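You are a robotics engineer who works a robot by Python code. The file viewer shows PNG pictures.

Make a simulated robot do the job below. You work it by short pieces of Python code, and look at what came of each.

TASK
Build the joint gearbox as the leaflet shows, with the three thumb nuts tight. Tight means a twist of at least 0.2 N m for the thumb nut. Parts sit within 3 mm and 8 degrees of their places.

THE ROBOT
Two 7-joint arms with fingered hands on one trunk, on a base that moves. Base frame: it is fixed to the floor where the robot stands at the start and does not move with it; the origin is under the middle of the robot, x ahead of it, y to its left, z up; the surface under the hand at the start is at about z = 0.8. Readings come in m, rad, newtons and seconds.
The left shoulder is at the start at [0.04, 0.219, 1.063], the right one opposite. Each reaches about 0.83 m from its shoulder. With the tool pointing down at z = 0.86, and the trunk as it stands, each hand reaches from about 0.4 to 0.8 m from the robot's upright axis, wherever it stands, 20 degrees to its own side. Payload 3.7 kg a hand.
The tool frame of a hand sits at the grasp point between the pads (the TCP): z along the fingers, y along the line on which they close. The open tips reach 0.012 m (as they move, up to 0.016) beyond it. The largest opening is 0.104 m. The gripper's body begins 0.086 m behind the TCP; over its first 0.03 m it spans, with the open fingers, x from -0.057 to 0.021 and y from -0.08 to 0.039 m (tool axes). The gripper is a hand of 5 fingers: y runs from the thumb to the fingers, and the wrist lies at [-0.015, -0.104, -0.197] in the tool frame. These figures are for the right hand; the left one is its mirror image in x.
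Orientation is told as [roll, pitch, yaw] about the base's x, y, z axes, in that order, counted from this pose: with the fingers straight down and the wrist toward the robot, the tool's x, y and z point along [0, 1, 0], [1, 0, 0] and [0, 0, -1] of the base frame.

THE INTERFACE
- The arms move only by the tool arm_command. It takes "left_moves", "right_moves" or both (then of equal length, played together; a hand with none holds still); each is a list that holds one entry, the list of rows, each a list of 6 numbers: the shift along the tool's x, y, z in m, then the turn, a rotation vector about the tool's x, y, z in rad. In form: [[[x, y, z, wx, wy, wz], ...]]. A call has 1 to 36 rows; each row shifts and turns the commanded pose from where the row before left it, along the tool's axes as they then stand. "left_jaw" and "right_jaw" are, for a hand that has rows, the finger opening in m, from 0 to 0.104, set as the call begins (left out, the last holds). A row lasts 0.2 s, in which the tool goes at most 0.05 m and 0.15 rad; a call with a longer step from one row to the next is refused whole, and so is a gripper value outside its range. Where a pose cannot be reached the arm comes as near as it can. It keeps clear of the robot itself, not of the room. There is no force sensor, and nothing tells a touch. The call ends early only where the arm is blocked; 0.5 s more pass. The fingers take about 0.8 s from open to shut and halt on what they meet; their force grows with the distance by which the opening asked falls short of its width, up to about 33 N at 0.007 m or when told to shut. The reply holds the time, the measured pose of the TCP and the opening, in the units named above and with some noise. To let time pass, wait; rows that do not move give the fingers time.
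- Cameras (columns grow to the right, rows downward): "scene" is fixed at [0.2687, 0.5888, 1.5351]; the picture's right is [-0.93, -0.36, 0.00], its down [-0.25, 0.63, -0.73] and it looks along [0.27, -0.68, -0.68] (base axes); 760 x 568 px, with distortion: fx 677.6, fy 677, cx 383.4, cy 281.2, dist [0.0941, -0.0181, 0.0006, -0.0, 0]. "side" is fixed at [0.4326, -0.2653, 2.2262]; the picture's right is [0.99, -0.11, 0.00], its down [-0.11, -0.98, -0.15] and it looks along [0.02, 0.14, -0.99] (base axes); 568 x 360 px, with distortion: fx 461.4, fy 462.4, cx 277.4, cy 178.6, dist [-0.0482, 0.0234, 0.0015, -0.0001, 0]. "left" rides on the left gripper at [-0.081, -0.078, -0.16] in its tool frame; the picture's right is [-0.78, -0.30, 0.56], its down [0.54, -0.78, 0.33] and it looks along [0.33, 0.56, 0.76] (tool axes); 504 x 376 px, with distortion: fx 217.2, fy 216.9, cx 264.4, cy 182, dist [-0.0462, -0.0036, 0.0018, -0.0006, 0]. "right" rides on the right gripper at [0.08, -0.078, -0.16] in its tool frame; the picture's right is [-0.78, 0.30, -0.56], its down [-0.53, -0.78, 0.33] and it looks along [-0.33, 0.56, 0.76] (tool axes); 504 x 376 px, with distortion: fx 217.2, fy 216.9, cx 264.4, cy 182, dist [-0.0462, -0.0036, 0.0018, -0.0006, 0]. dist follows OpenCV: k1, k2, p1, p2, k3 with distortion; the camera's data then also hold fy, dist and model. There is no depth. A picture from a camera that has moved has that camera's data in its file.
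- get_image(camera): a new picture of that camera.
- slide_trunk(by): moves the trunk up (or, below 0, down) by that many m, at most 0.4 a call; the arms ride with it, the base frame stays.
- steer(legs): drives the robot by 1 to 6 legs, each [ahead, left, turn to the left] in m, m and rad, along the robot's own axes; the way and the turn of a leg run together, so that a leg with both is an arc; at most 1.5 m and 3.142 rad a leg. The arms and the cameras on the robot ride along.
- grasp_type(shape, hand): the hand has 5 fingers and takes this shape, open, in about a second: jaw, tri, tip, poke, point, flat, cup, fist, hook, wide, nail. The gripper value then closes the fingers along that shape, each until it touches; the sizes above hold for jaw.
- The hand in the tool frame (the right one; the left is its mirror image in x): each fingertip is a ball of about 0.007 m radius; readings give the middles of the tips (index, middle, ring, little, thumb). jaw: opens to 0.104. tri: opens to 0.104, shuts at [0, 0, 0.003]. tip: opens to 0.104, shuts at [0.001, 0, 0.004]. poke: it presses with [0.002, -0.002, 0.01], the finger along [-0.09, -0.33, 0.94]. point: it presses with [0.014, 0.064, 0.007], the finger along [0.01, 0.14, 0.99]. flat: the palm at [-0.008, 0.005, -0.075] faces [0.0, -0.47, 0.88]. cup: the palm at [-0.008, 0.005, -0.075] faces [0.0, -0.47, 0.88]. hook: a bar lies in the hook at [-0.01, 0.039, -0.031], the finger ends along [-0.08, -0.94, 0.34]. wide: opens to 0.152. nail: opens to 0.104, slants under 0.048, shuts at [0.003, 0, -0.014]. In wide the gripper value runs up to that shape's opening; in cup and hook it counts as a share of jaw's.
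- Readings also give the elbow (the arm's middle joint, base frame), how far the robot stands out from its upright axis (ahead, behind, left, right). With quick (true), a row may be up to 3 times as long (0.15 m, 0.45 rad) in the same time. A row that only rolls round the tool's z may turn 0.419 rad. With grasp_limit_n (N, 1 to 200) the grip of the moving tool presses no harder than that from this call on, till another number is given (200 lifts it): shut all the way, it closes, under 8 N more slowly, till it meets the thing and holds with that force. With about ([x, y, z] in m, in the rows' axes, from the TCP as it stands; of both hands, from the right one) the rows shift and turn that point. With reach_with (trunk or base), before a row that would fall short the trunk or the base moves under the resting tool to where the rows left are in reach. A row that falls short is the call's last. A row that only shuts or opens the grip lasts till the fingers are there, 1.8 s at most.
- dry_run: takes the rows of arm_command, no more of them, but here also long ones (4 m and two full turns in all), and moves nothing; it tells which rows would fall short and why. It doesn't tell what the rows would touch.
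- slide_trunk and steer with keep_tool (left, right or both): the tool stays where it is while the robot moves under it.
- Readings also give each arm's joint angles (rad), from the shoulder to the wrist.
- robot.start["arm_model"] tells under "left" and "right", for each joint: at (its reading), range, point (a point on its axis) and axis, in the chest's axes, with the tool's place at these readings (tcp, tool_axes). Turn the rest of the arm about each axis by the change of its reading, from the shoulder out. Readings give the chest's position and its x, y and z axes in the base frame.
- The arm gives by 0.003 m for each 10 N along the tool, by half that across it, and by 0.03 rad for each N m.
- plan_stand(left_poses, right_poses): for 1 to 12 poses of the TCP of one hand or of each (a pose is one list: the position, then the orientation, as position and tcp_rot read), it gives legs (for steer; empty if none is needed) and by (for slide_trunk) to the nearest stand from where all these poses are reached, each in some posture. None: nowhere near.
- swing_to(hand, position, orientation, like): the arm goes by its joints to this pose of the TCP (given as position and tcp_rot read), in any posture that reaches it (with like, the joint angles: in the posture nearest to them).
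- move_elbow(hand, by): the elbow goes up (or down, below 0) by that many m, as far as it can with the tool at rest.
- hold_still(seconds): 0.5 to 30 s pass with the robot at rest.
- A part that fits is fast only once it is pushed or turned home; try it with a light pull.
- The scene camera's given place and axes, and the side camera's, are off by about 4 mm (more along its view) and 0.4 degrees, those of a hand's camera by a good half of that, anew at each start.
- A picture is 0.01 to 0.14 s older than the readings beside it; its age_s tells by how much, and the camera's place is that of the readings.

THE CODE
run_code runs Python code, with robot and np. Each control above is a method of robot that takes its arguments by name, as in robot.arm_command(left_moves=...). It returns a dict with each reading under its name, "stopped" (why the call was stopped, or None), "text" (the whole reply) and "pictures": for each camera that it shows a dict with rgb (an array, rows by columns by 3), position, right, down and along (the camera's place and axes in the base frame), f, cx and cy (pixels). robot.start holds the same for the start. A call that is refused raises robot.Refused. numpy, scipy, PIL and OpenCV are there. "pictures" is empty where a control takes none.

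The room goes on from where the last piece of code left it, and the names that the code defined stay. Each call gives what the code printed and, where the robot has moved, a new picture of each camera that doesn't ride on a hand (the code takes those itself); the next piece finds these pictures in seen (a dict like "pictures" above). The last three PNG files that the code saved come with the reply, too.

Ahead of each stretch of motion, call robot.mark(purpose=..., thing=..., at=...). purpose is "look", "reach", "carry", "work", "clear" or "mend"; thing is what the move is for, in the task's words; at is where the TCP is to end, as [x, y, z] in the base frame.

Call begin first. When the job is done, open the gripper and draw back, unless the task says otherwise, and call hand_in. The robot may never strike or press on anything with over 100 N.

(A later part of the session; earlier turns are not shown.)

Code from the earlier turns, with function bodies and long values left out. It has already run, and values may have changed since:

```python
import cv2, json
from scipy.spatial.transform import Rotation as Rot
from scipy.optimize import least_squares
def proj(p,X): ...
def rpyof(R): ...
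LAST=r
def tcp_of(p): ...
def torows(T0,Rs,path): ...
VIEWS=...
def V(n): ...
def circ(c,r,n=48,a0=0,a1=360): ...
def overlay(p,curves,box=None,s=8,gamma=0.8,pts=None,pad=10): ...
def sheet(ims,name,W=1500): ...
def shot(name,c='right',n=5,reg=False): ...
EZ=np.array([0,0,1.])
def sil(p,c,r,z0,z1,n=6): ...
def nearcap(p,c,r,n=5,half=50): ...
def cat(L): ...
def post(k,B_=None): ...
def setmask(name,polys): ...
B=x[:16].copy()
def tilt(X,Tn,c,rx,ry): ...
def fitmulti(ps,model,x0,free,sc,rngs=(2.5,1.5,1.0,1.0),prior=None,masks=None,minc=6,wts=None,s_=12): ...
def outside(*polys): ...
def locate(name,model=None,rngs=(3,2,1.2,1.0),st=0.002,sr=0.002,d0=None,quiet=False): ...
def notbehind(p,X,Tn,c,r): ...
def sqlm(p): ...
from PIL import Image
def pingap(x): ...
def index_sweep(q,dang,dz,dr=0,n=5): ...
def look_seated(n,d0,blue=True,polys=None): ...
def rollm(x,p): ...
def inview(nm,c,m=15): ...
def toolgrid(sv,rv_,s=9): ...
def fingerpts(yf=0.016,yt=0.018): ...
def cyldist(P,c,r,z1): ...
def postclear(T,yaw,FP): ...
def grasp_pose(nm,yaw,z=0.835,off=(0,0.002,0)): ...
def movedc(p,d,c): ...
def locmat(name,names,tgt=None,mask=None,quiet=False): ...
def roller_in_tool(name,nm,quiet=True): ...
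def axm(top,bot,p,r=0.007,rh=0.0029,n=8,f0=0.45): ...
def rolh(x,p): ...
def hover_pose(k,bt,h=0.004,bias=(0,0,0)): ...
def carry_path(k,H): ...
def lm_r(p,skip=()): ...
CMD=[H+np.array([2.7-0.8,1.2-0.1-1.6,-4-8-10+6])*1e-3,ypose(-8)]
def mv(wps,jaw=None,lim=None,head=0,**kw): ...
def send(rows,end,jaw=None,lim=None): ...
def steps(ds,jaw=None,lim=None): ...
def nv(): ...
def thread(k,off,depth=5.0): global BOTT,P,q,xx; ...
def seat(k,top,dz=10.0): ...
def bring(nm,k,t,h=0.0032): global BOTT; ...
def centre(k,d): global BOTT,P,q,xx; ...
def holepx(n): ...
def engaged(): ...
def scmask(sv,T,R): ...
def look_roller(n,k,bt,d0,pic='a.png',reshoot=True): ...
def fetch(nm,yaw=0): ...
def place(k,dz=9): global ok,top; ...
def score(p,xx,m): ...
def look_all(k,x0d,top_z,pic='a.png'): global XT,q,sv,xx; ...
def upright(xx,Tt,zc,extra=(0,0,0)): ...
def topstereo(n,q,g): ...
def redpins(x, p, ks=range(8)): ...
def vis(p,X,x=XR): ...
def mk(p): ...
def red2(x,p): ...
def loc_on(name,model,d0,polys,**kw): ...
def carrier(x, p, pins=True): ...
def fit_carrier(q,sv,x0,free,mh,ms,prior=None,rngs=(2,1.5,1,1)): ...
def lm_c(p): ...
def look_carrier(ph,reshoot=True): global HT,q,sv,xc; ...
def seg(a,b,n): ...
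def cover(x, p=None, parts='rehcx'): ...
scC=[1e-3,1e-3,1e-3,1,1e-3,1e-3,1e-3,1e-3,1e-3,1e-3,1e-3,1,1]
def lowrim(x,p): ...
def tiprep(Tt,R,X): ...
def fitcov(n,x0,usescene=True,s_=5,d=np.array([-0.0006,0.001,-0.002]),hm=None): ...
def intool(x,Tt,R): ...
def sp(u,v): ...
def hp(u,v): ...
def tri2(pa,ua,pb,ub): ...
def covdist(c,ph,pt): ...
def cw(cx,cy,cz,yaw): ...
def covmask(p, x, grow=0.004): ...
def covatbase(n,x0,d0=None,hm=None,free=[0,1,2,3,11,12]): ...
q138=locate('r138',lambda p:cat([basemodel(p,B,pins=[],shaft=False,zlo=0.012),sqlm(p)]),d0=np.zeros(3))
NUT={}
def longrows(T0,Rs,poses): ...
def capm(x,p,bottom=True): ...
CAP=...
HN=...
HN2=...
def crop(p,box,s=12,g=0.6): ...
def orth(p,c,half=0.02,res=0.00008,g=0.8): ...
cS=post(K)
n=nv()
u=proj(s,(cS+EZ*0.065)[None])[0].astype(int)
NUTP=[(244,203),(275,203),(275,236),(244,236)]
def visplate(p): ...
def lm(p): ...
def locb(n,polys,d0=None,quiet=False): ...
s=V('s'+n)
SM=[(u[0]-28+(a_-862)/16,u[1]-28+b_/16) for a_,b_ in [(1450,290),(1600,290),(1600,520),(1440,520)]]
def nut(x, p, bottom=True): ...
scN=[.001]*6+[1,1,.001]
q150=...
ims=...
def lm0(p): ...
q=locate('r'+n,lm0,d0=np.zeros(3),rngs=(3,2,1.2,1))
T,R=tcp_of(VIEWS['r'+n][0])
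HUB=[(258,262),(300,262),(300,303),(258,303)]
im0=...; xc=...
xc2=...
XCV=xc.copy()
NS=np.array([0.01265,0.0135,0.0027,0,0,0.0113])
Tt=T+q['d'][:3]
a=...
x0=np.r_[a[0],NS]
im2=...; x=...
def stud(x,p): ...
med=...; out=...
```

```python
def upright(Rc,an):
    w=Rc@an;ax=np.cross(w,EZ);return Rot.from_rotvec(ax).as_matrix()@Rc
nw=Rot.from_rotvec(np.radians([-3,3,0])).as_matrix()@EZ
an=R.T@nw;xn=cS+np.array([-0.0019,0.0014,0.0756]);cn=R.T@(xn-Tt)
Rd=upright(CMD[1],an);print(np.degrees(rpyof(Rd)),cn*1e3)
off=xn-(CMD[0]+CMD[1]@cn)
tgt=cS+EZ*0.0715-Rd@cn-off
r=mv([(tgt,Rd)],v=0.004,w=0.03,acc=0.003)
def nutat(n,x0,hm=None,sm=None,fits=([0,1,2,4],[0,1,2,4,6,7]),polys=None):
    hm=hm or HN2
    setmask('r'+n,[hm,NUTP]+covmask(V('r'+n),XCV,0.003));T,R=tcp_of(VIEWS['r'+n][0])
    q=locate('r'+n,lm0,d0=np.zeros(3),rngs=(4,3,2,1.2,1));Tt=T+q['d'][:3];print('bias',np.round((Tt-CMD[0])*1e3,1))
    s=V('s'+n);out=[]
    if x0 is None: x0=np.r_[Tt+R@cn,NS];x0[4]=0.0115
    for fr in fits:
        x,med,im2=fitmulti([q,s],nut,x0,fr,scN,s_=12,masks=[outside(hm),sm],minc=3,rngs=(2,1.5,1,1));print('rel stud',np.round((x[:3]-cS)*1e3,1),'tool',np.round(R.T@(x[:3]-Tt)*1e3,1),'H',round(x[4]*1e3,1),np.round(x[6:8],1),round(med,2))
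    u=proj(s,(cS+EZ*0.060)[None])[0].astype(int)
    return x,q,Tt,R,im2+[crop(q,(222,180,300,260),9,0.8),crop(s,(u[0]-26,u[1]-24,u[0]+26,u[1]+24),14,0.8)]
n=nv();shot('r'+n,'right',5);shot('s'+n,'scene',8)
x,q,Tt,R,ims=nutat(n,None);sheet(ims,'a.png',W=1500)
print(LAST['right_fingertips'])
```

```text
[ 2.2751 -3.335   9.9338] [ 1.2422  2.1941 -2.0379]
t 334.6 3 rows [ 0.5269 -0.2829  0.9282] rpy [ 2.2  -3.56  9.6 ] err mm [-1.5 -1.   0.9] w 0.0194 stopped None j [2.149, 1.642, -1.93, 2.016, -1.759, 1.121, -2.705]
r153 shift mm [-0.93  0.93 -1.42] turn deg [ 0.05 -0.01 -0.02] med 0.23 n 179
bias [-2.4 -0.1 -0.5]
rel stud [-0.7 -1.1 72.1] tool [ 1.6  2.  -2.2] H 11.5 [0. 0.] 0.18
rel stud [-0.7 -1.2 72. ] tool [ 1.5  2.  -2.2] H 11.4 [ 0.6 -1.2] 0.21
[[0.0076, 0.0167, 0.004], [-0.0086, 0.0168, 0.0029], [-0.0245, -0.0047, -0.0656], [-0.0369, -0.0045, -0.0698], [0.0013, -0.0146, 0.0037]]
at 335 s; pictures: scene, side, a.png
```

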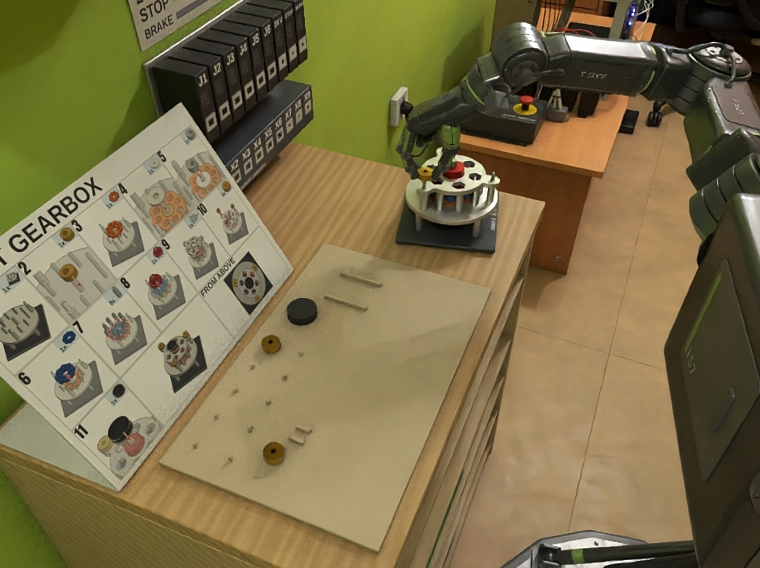

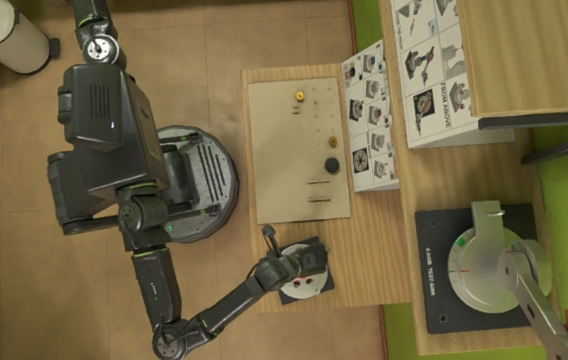

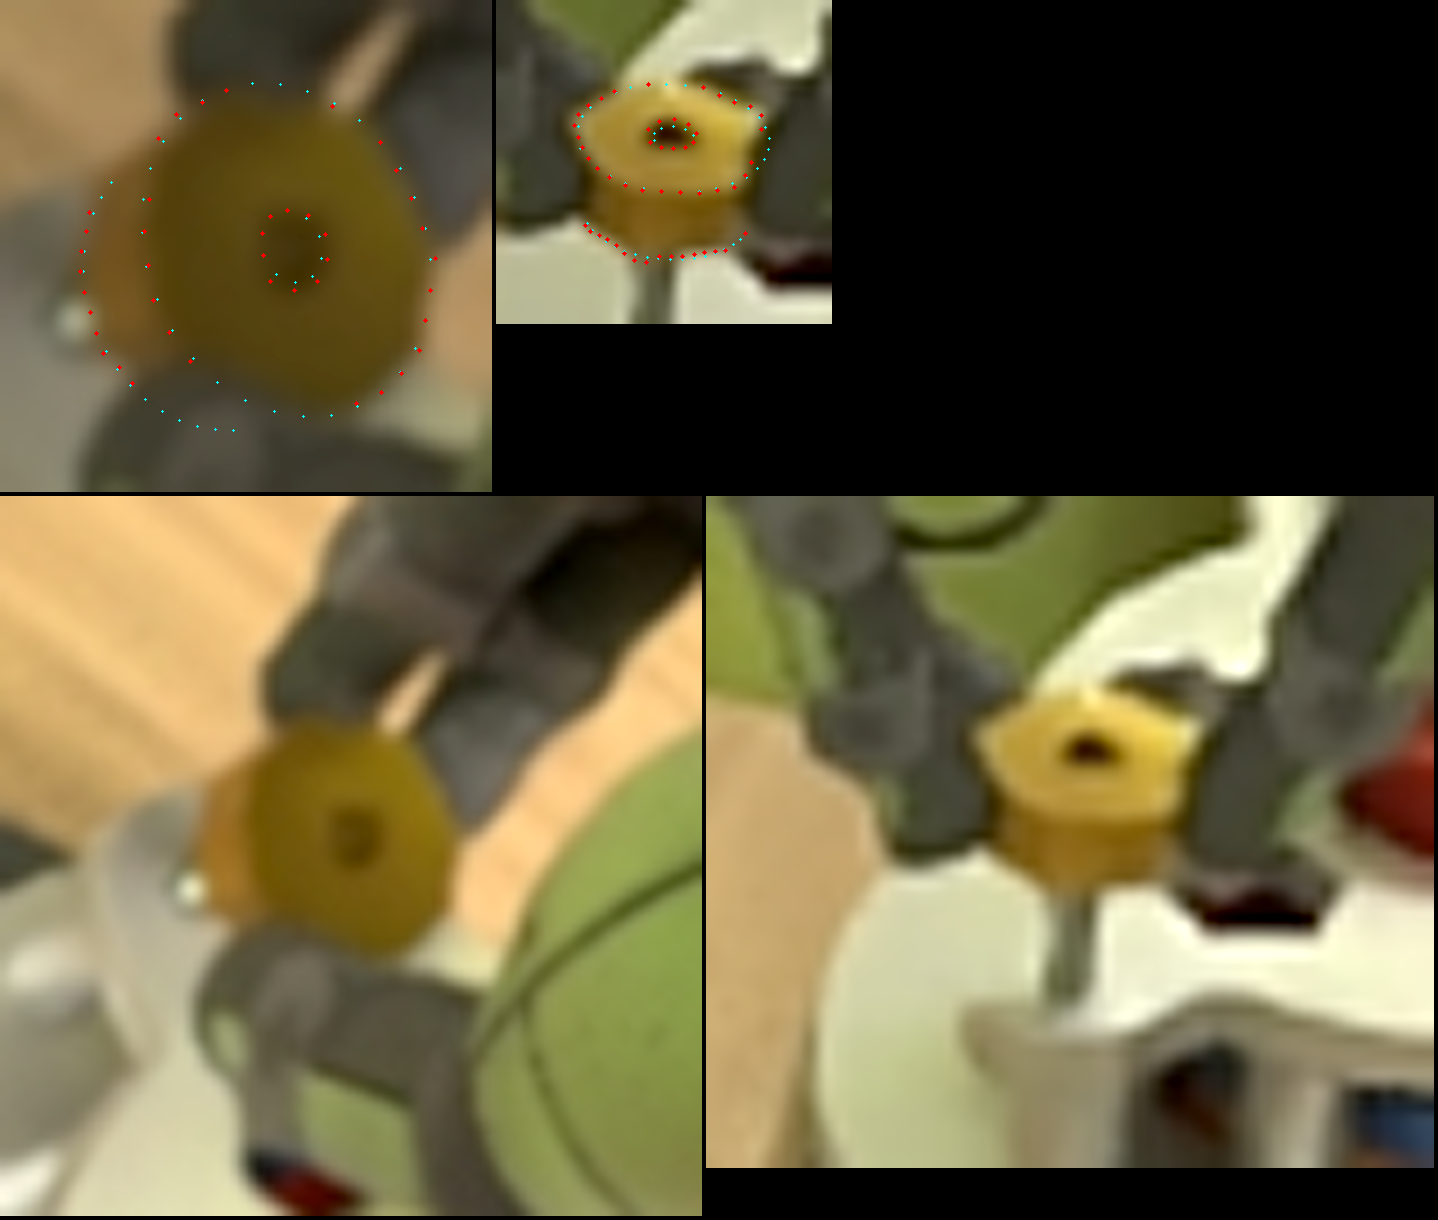

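```python
cn=np.array([0.0013,0.0021,-0.0021])
r=steps([(0.8,1.0,-0.6),(0,0,-1.2),(0,0,-1.4),(0,0,-1.4),(0,0,-1.4)])
n=nv();shot('r'+n,'right',5);shot('s'+n,'scene',8)
x,q,Tt,R,ims=nutat(n,None);sheet(ims,'a.png',W=1500)
print(LAST['right_fingertips'])
```

```text
t 335.8 5 rows [ 0.5266 -0.2807  0.9225] rpy [ 2.28 -3.39  9.48] err mm [-2.6  0.2  1.3] w 0.0193 stopped None j [2.138, 1.641, -1.937, 2.021, -1.77, 1.105, -2.695]
r154 shift mm [-0.13  0.73 -0.99] turn deg [ 0.08 -0.03  0.06] med 0.19 n 172
bias [-2.7  0.9  0.3]
rel stud [-0.9  0.8 67.6] tool [ 1.7  1.5 -3. ] H 11.4 [0. 0.] 0.25
rel stud [-0.9  0.9 67.7] tool [ 1.8  1.5 -3.2] H 11.4 [0.6 1.9] 0.22
[[0.0076, 0.0167, 0.004], [-0.0086, 0.0168, 0.0029], [-0.0245, -0.0047, -0.0656], [-0.0369, -0.0045, -0.0698], [0.0004, -0.0154, 0.0028]]
at 336 s; pictures: scene, side, a.png
```

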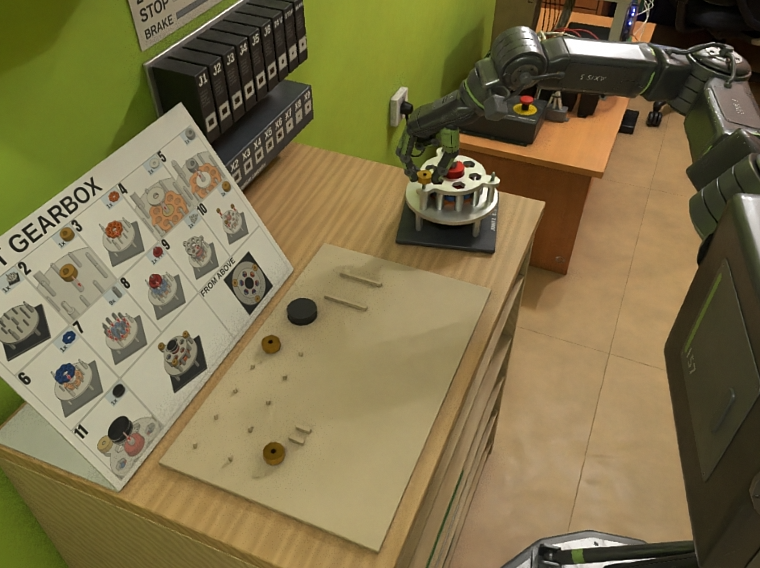

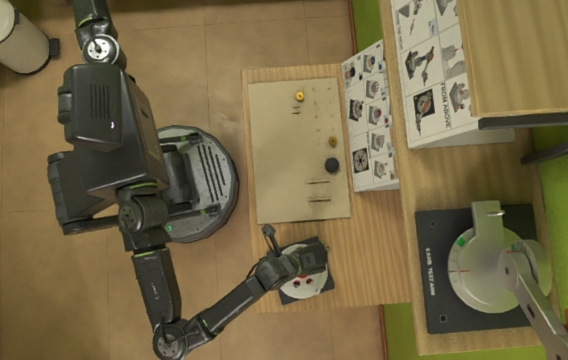

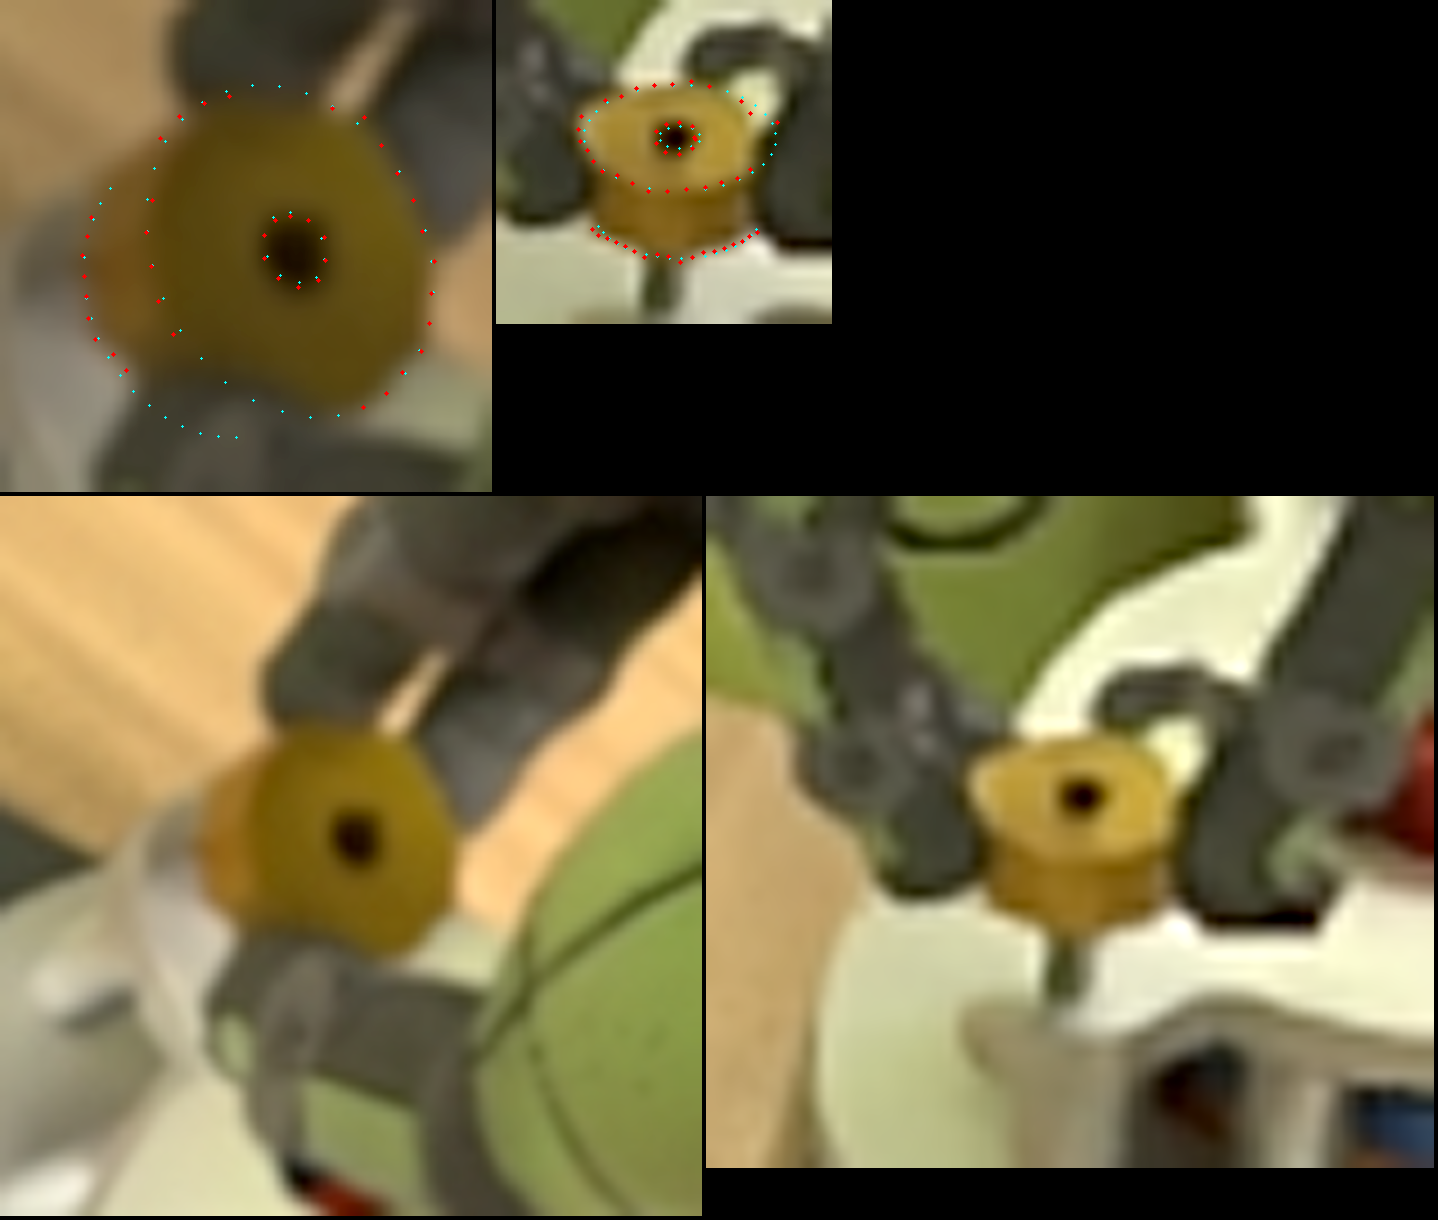

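```python
r=steps([(1.2,-0.5,-0.3),(0,0,-1.1),(0,0,-1.1)])
n=nv();shot('r'+n,'right',5);shot('s'+n,'scene',8)
x,q,Tt,R,ims=nutat(n,None);sheet(ims,'a.png',W=1500)
print(LAST['right_fingertips'])
```

```text
t 336.7 3 rows [ 0.5288 -0.2811  0.92  ] rpy [ 2.28 -3.48  9.53] err mm [-1.6  0.3  1.3] w 0.0193 stopped None j [2.131, 1.639, -1.939, 2.014, -1.77, 1.096, -2.7]
r155 shift mm [-1.51  0.38 -0.26] turn deg [0.07 0.   0.04] med 0.18 n 173
bias [-3.1  0.6  1. ]
rel stud [-0.1 -0.1 65.9] tool [ 1.6  1.4 -3.1] H 11.5 [0. 0.] 0.25
rel stud [ 0.  -0.2 65.4] tool [ 1.4  1.5 -2.6] H 11.2 [ 3.2 -0.2] 0.19
[[0.008, 0.0173, 0.0032], [-0.0081, 0.0151, 0.0028], [-0.0245, -0.0047, -0.0656], [-0.0369, -0.0045, -0.0698], [-0.0001, -0.017, 0.0027]]
at 337 s; pictures: scene, side, a.png
```

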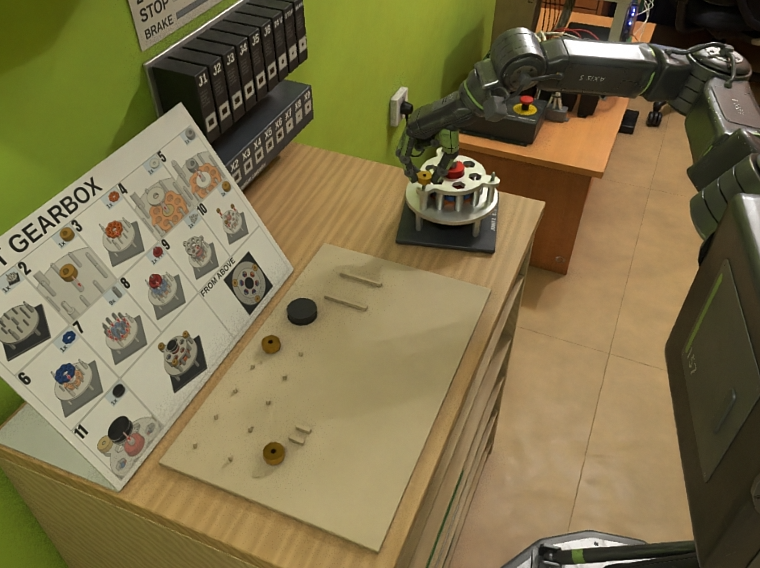

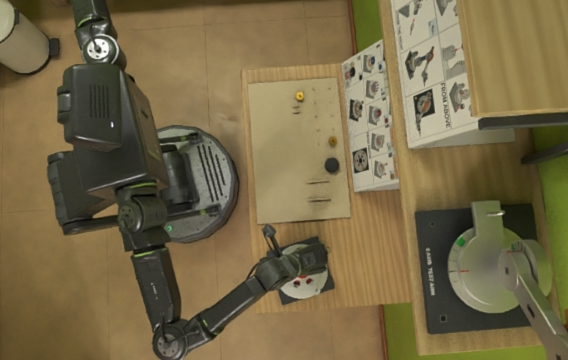

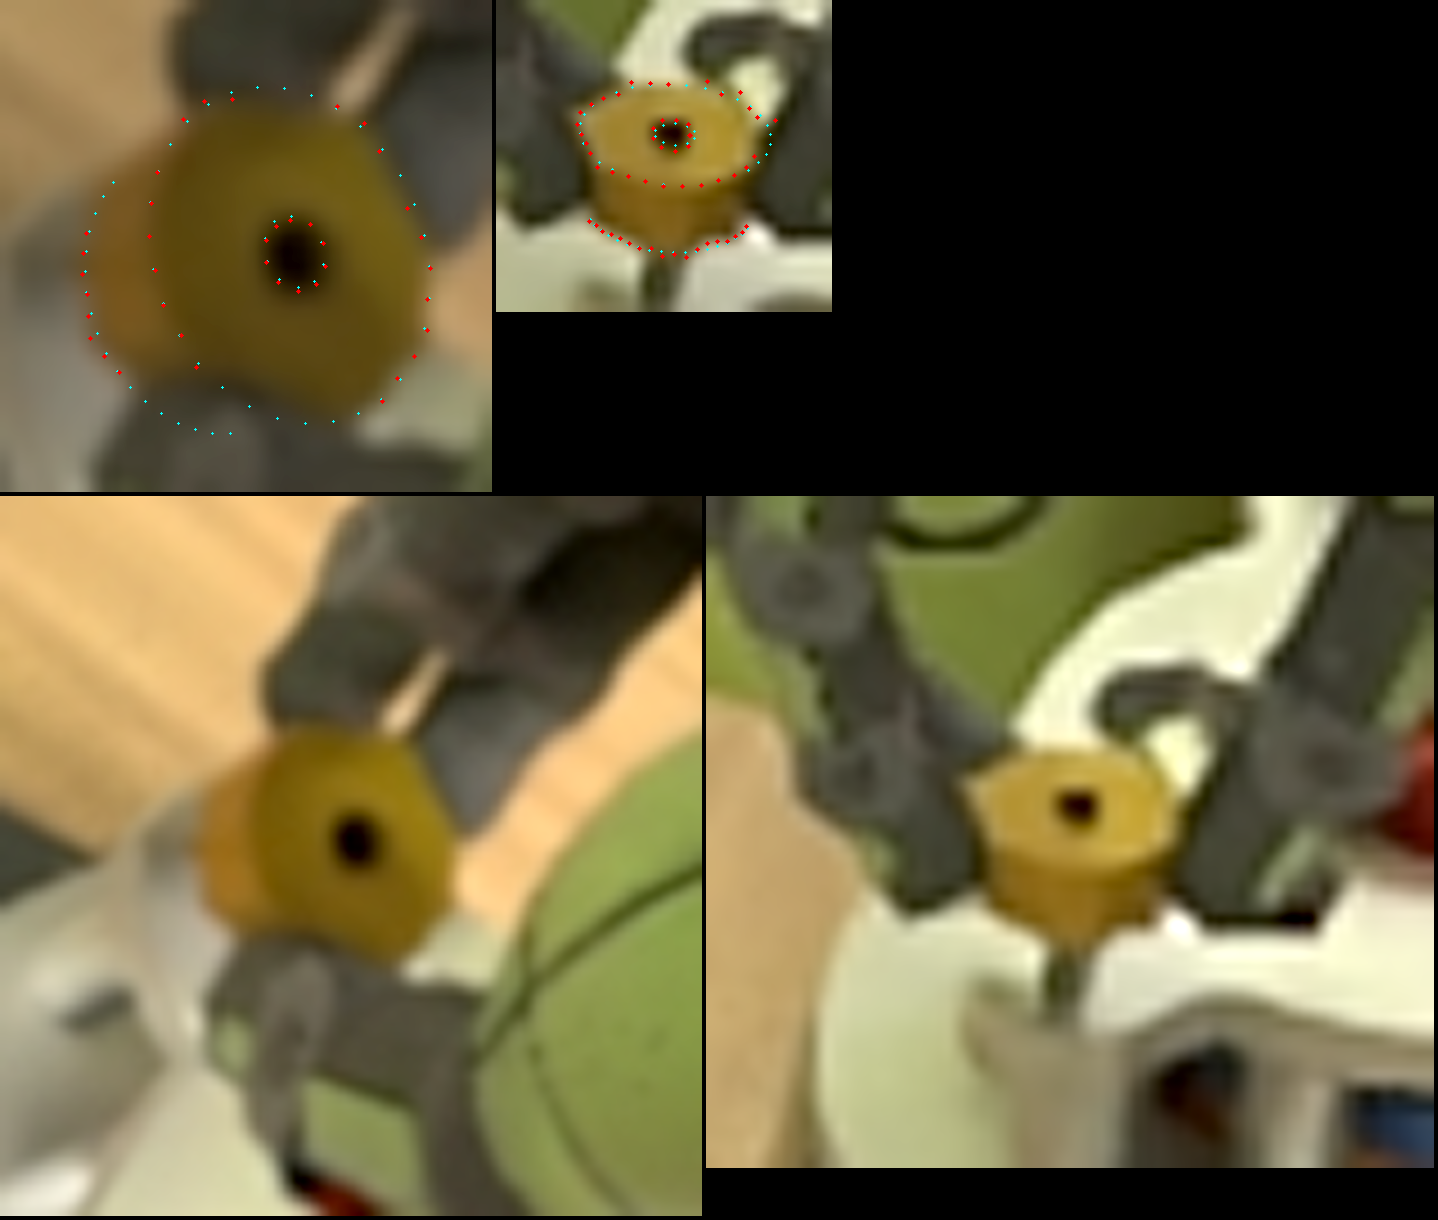

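```python
def prof(total,step,ramp=2):
    n=1
    while True:
        i=np.arange(n);st=np.minimum(1,np.minimum((i+1)/(ramp+1),(n-i)/(ramp+1)))
        if st.sum()*step>=abs(total):break
        n+=1
    return np.cumsum(st)/st.sum()
def screw(deg,d=(0,0,0),step=8.3,ramp=1,jaw=None,lim=None,head=0,c=None):
    """clockwise by deg about the vertical through tool point c; d: shift of the axis in mm"""
    c=cn if c is None else c
    A=CMD[0]+CMD[1]@c;path=[]
    for f in prof(deg,step,ramp):
        Rn=Rot.from_euler('z',-deg*f,degrees=True).as_matrix()@CMD[1];path.append((A+np.array(d)*1e-3*f-Rn@c,Rn))
    return send([[0.]*6]*head+torows(CMD[0],CMD[1],path),path[-1],jaw,lim)
cn=np.array([0.0011,0.0016,-0.0028])
robot.mark(purpose='work',thing='thumb nut',at=[float(v) for v in cS+EZ*0.056])
r=screw(70,(-0.8,0,-2))
n=nv();shot('r'+n,'right',5);shot('s'+n,'scene',8)
Image.fromarray(cv2.resize(V('r'+n)['rgb'],None,fx=3,fy=3,interpolation=cv2.INTER_CUBIC).astype(np.uint8)).save('b.png')
x,q,Tt,R,ims=nutat(n,None);sheet(ims,'a.png',W=1500)
print(LAST['right_fingertips'])
```

```text
t 339.1 10 rows [ 0.526  -0.2785  0.9196] rpy [  2.4   -3.27 -60.22] err mm [-3.3  0.9  2.8] w 0.0182 stopped None j [2.084, 1.246, -2.014, 2.065, -2.075, 1.787, -1.189]
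r156 shift mm [ 1.82  0.99 -1.61] turn deg [ 0.04 -0.04  0.  ] med 0.25 n 114
bias [-1.5  1.9  1.2]
rel stud [ 0.1 -1.1 61.5] tool [-0.7  2.5 -0.5] H 12.5 [0. 0.] 0.23
rel stud [ 0.1 -1.3 61.3] tool [-0.8  2.7 -0.3] H 12.6 [-1.  -1.7] 0.21
[[0.008, 0.0173, 0.0034], [-0.0089, 0.0168, 0.0044], [-0.0245, -0.0047, -0.0656], [-0.0369, -0.0045, -0.0698], [-0.0016, -0.0151, 0.0026]]
at 339 s; pictures: scene, side, b.png, a.png
```

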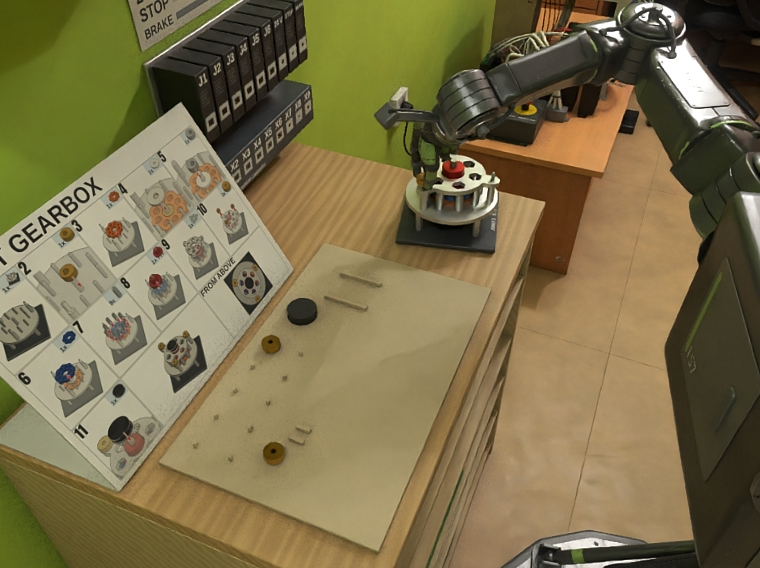

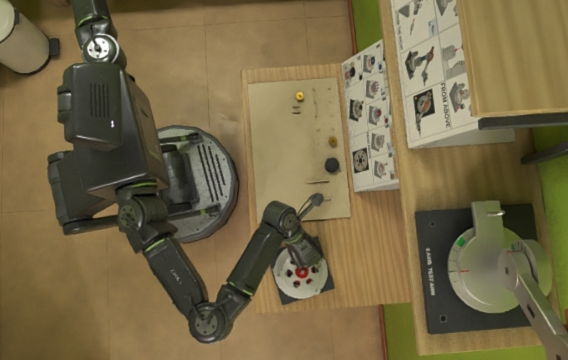

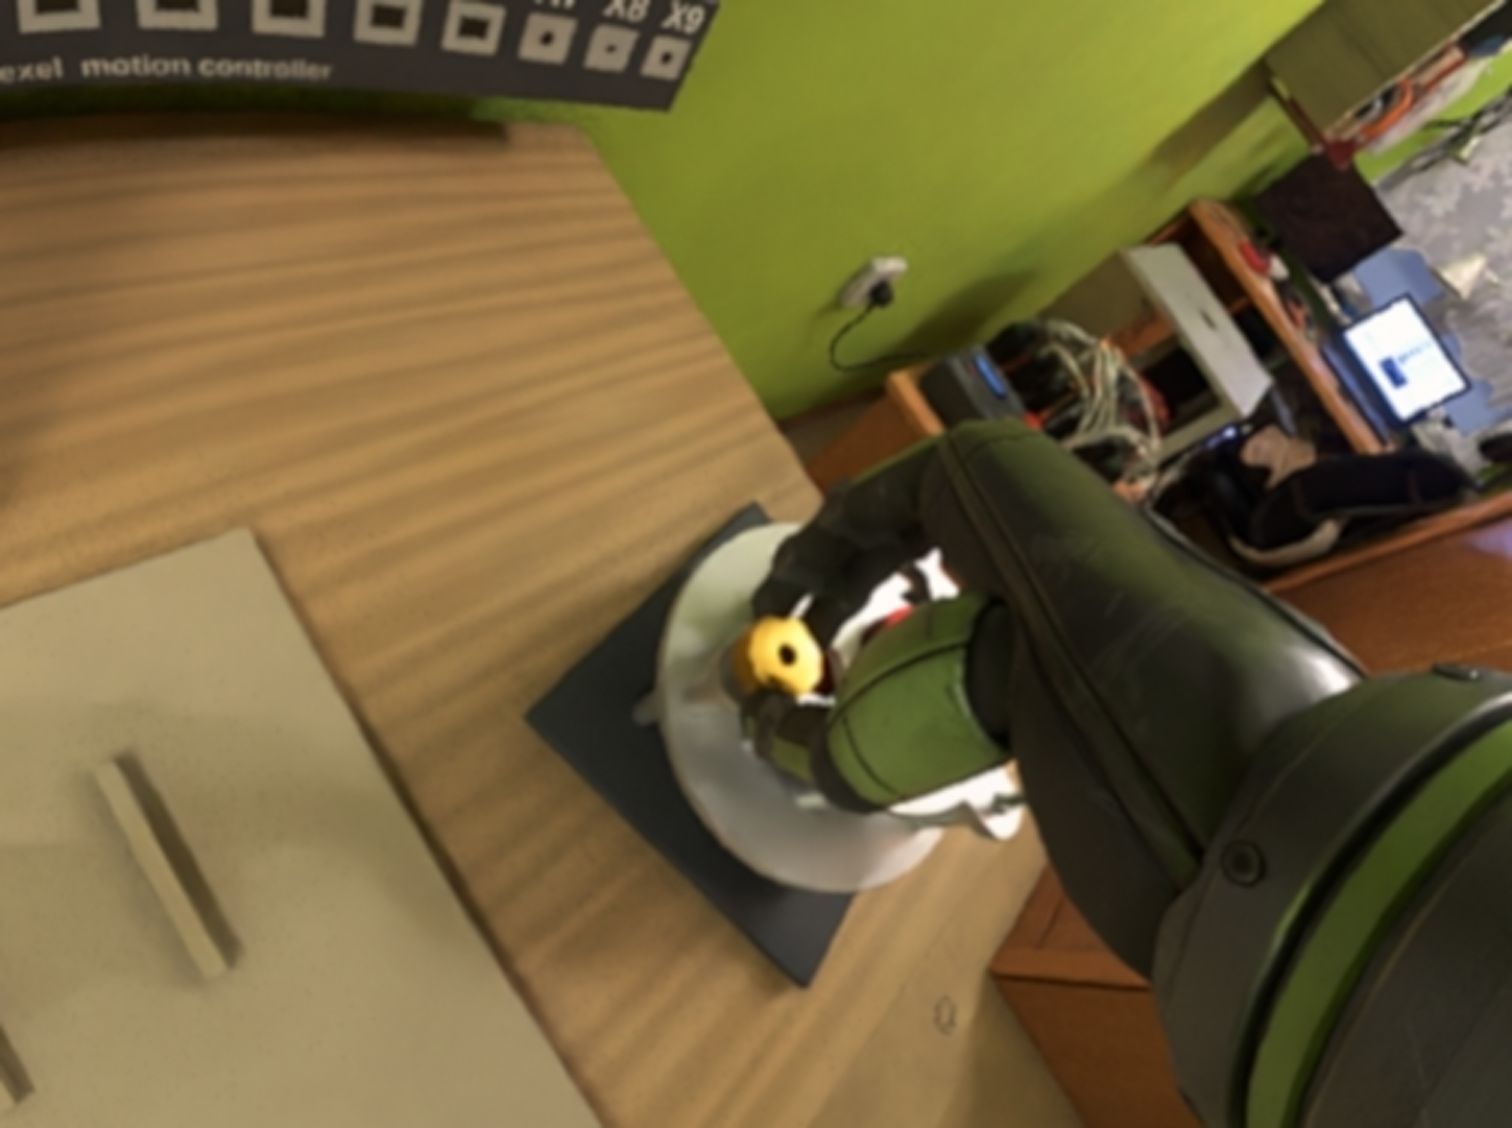

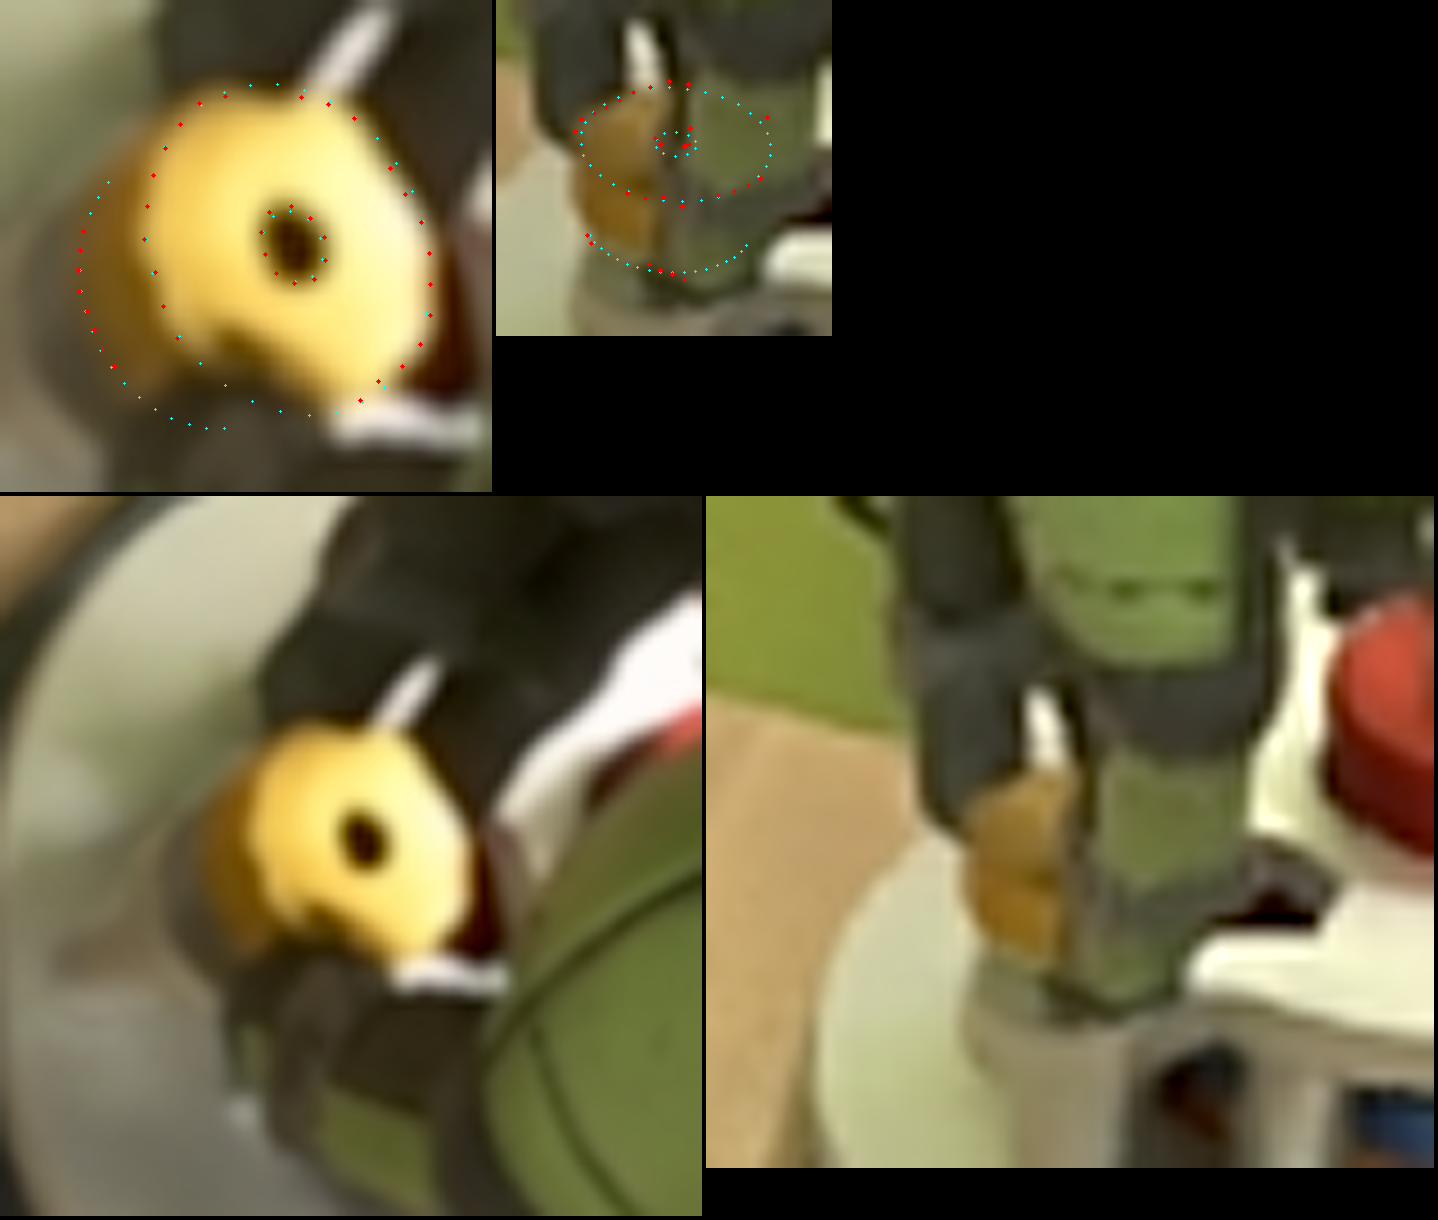

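```python
def nutz(n,z0,hm=None,c=None,verbose=True):
    hm=hm or HN2;c=cS if c is None else c
    setmask('r'+n,[hm,NUTP]+covmask(V('r'+n),XCV,0.003));T,R=tcp_of(VIEWS['r'+n][0])
    q=locate('r'+n,lm0,d0=np.zeros(3),rngs=(4,3,2,1.2,1),quiet=True);Tt=T+q['d'][:3]
    g=q['rgb'].astype(float).mean(2);x0,y0=250,208;w=cv2.GaussianBlur(g,(0,0),1.2)[y0:y0+22,x0:x0+22]
    ring=cv2.blur(g,(9,9))[y0:y0+22,x0:x0+22];k=np.unravel_index(np.argmin((w/ring)[4:-4,4:-4]),(14,14));v,u_=k[0]+4+y0,k[1]+4+x0
    W=g[v-5:v+6,u_-5:u_+6];yy,xx=np.mgrid[-5:6,-5:6];rr=np.hypot(xx,yy);m=(rr>3.8)&(rr<5.6)
    A=np.c_[np.ones(m.sum()),xx[m],yy[m]];co=np.linalg.lstsq(A,W[m],rcond=None)[0];bg=co[0]+co[1]*xx+co[2]*yy
    wt=np.clip(1-W/bg-0.1,0,None)*(rr<4.5);uv=np.array([u_+(wt*xx).sum()/wt.sum(),v+(wt*yy).sum()/wt.sum()])
    o=least_squares(lambda z:proj(q,np.r_[c[:2],c[2]+z][None])[0]-uv,[z0])
    if verbose: print(n,'hole px',np.round(uv,2),'z',round(o.x[0]*1e3,1),'res px',np.round(o.fun,2),'TCP rel',np.round((Tt-c)*1e3,1),'med',round(q['med'],2))
    return o.x[0],q,Tt,R
for k in ('154','155','156'): z,q,Tt,R=nutz(k,0.065)
sheet([q['fitimg'](3) if False else overlay(q,[lm0(q)[0][:170]],box=(150,150,350,345),s=6)],'a.png')
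```

```text
154 hole px [261.1  217.72] z 65.8 res px [-0.07 -0.14] TCP rel [-1.8 -1.  64.4] med 0.19
155 hole px [261.15 217.96] z 65.4 res px [-0.32 -0.6 ] TCP rel [-1.  -1.7 62.7] med 0.18
156 hole px [261.99 217.94] z 63.1 res px [0.17 0.33] TCP rel [-0.6  1.4 60.9] med 0.25
at 339 s; pictures: a.png
```

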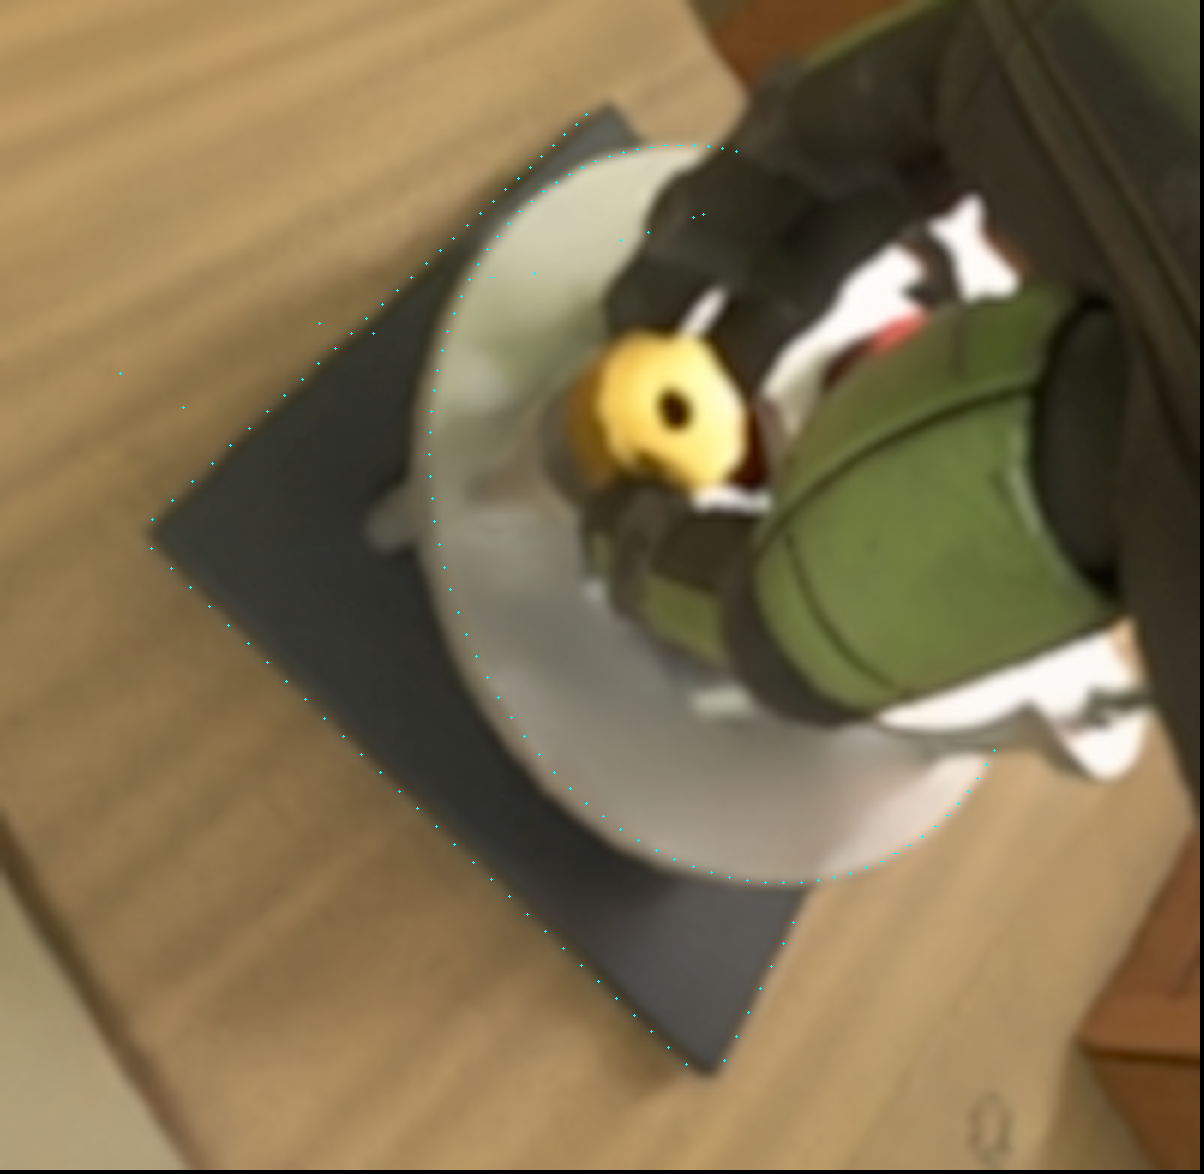

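```python
r=screw(110,(0,-0.5,-3.2))
n=nv();shot('r'+n,'right',5);shot('s'+n,'scene',8)
Image.fromarray(cv2.resize(V('r'+n)['rgb'],None,fx=3,fy=3,interpolation=cv2.INTER_CUBIC).astype(np.uint8)).save('b.png')
z,q,Tt,R=nutz(n,0.06);print('bias',np.round((Tt-CMD[0])*1e3,1),LAST['right_fingertips'],LAST['right_elbow'])
s=V('s'+n);u=proj(s,(cS+EZ*0.060)[None])[0].astype(int)
sheet([crop(q,(222,180,300,260),9,0.8),crop(s,(u[0]-26,u[1]-24,u[0]+26,u[1]+24),14,0.8)],'a.png')
```

```text
t 342.4 15 rows [ 0.5295 -0.2763  0.916 ] rpy [   2.45   -3.55 -170.77] err mm [-2.6  3.1  2.5] w 0.0189 stopped None j [2.073, 0.716, -2.456, 1.08, -0.918, 2.025, 0.147]
157 hole px [261.16 215.91] z 60.9 res px [0.3  0.56] TCP rel [ 2.7  1.3 59. ] med 0.19
bias [-1.1  1.7  2.6] [[0.008, 0.0177, 0.0041], [-0.009, 0.0161, 0.0025], [-0.0245, -0.0047, -0.0656], [-0.0369, -0.0045, -0.0698], [-0.0001, -0.0147, 0.0012]] [0.3639, -0.3038, 1.1687]
at 342 s; pictures: scene, side, b.png, a.png
```

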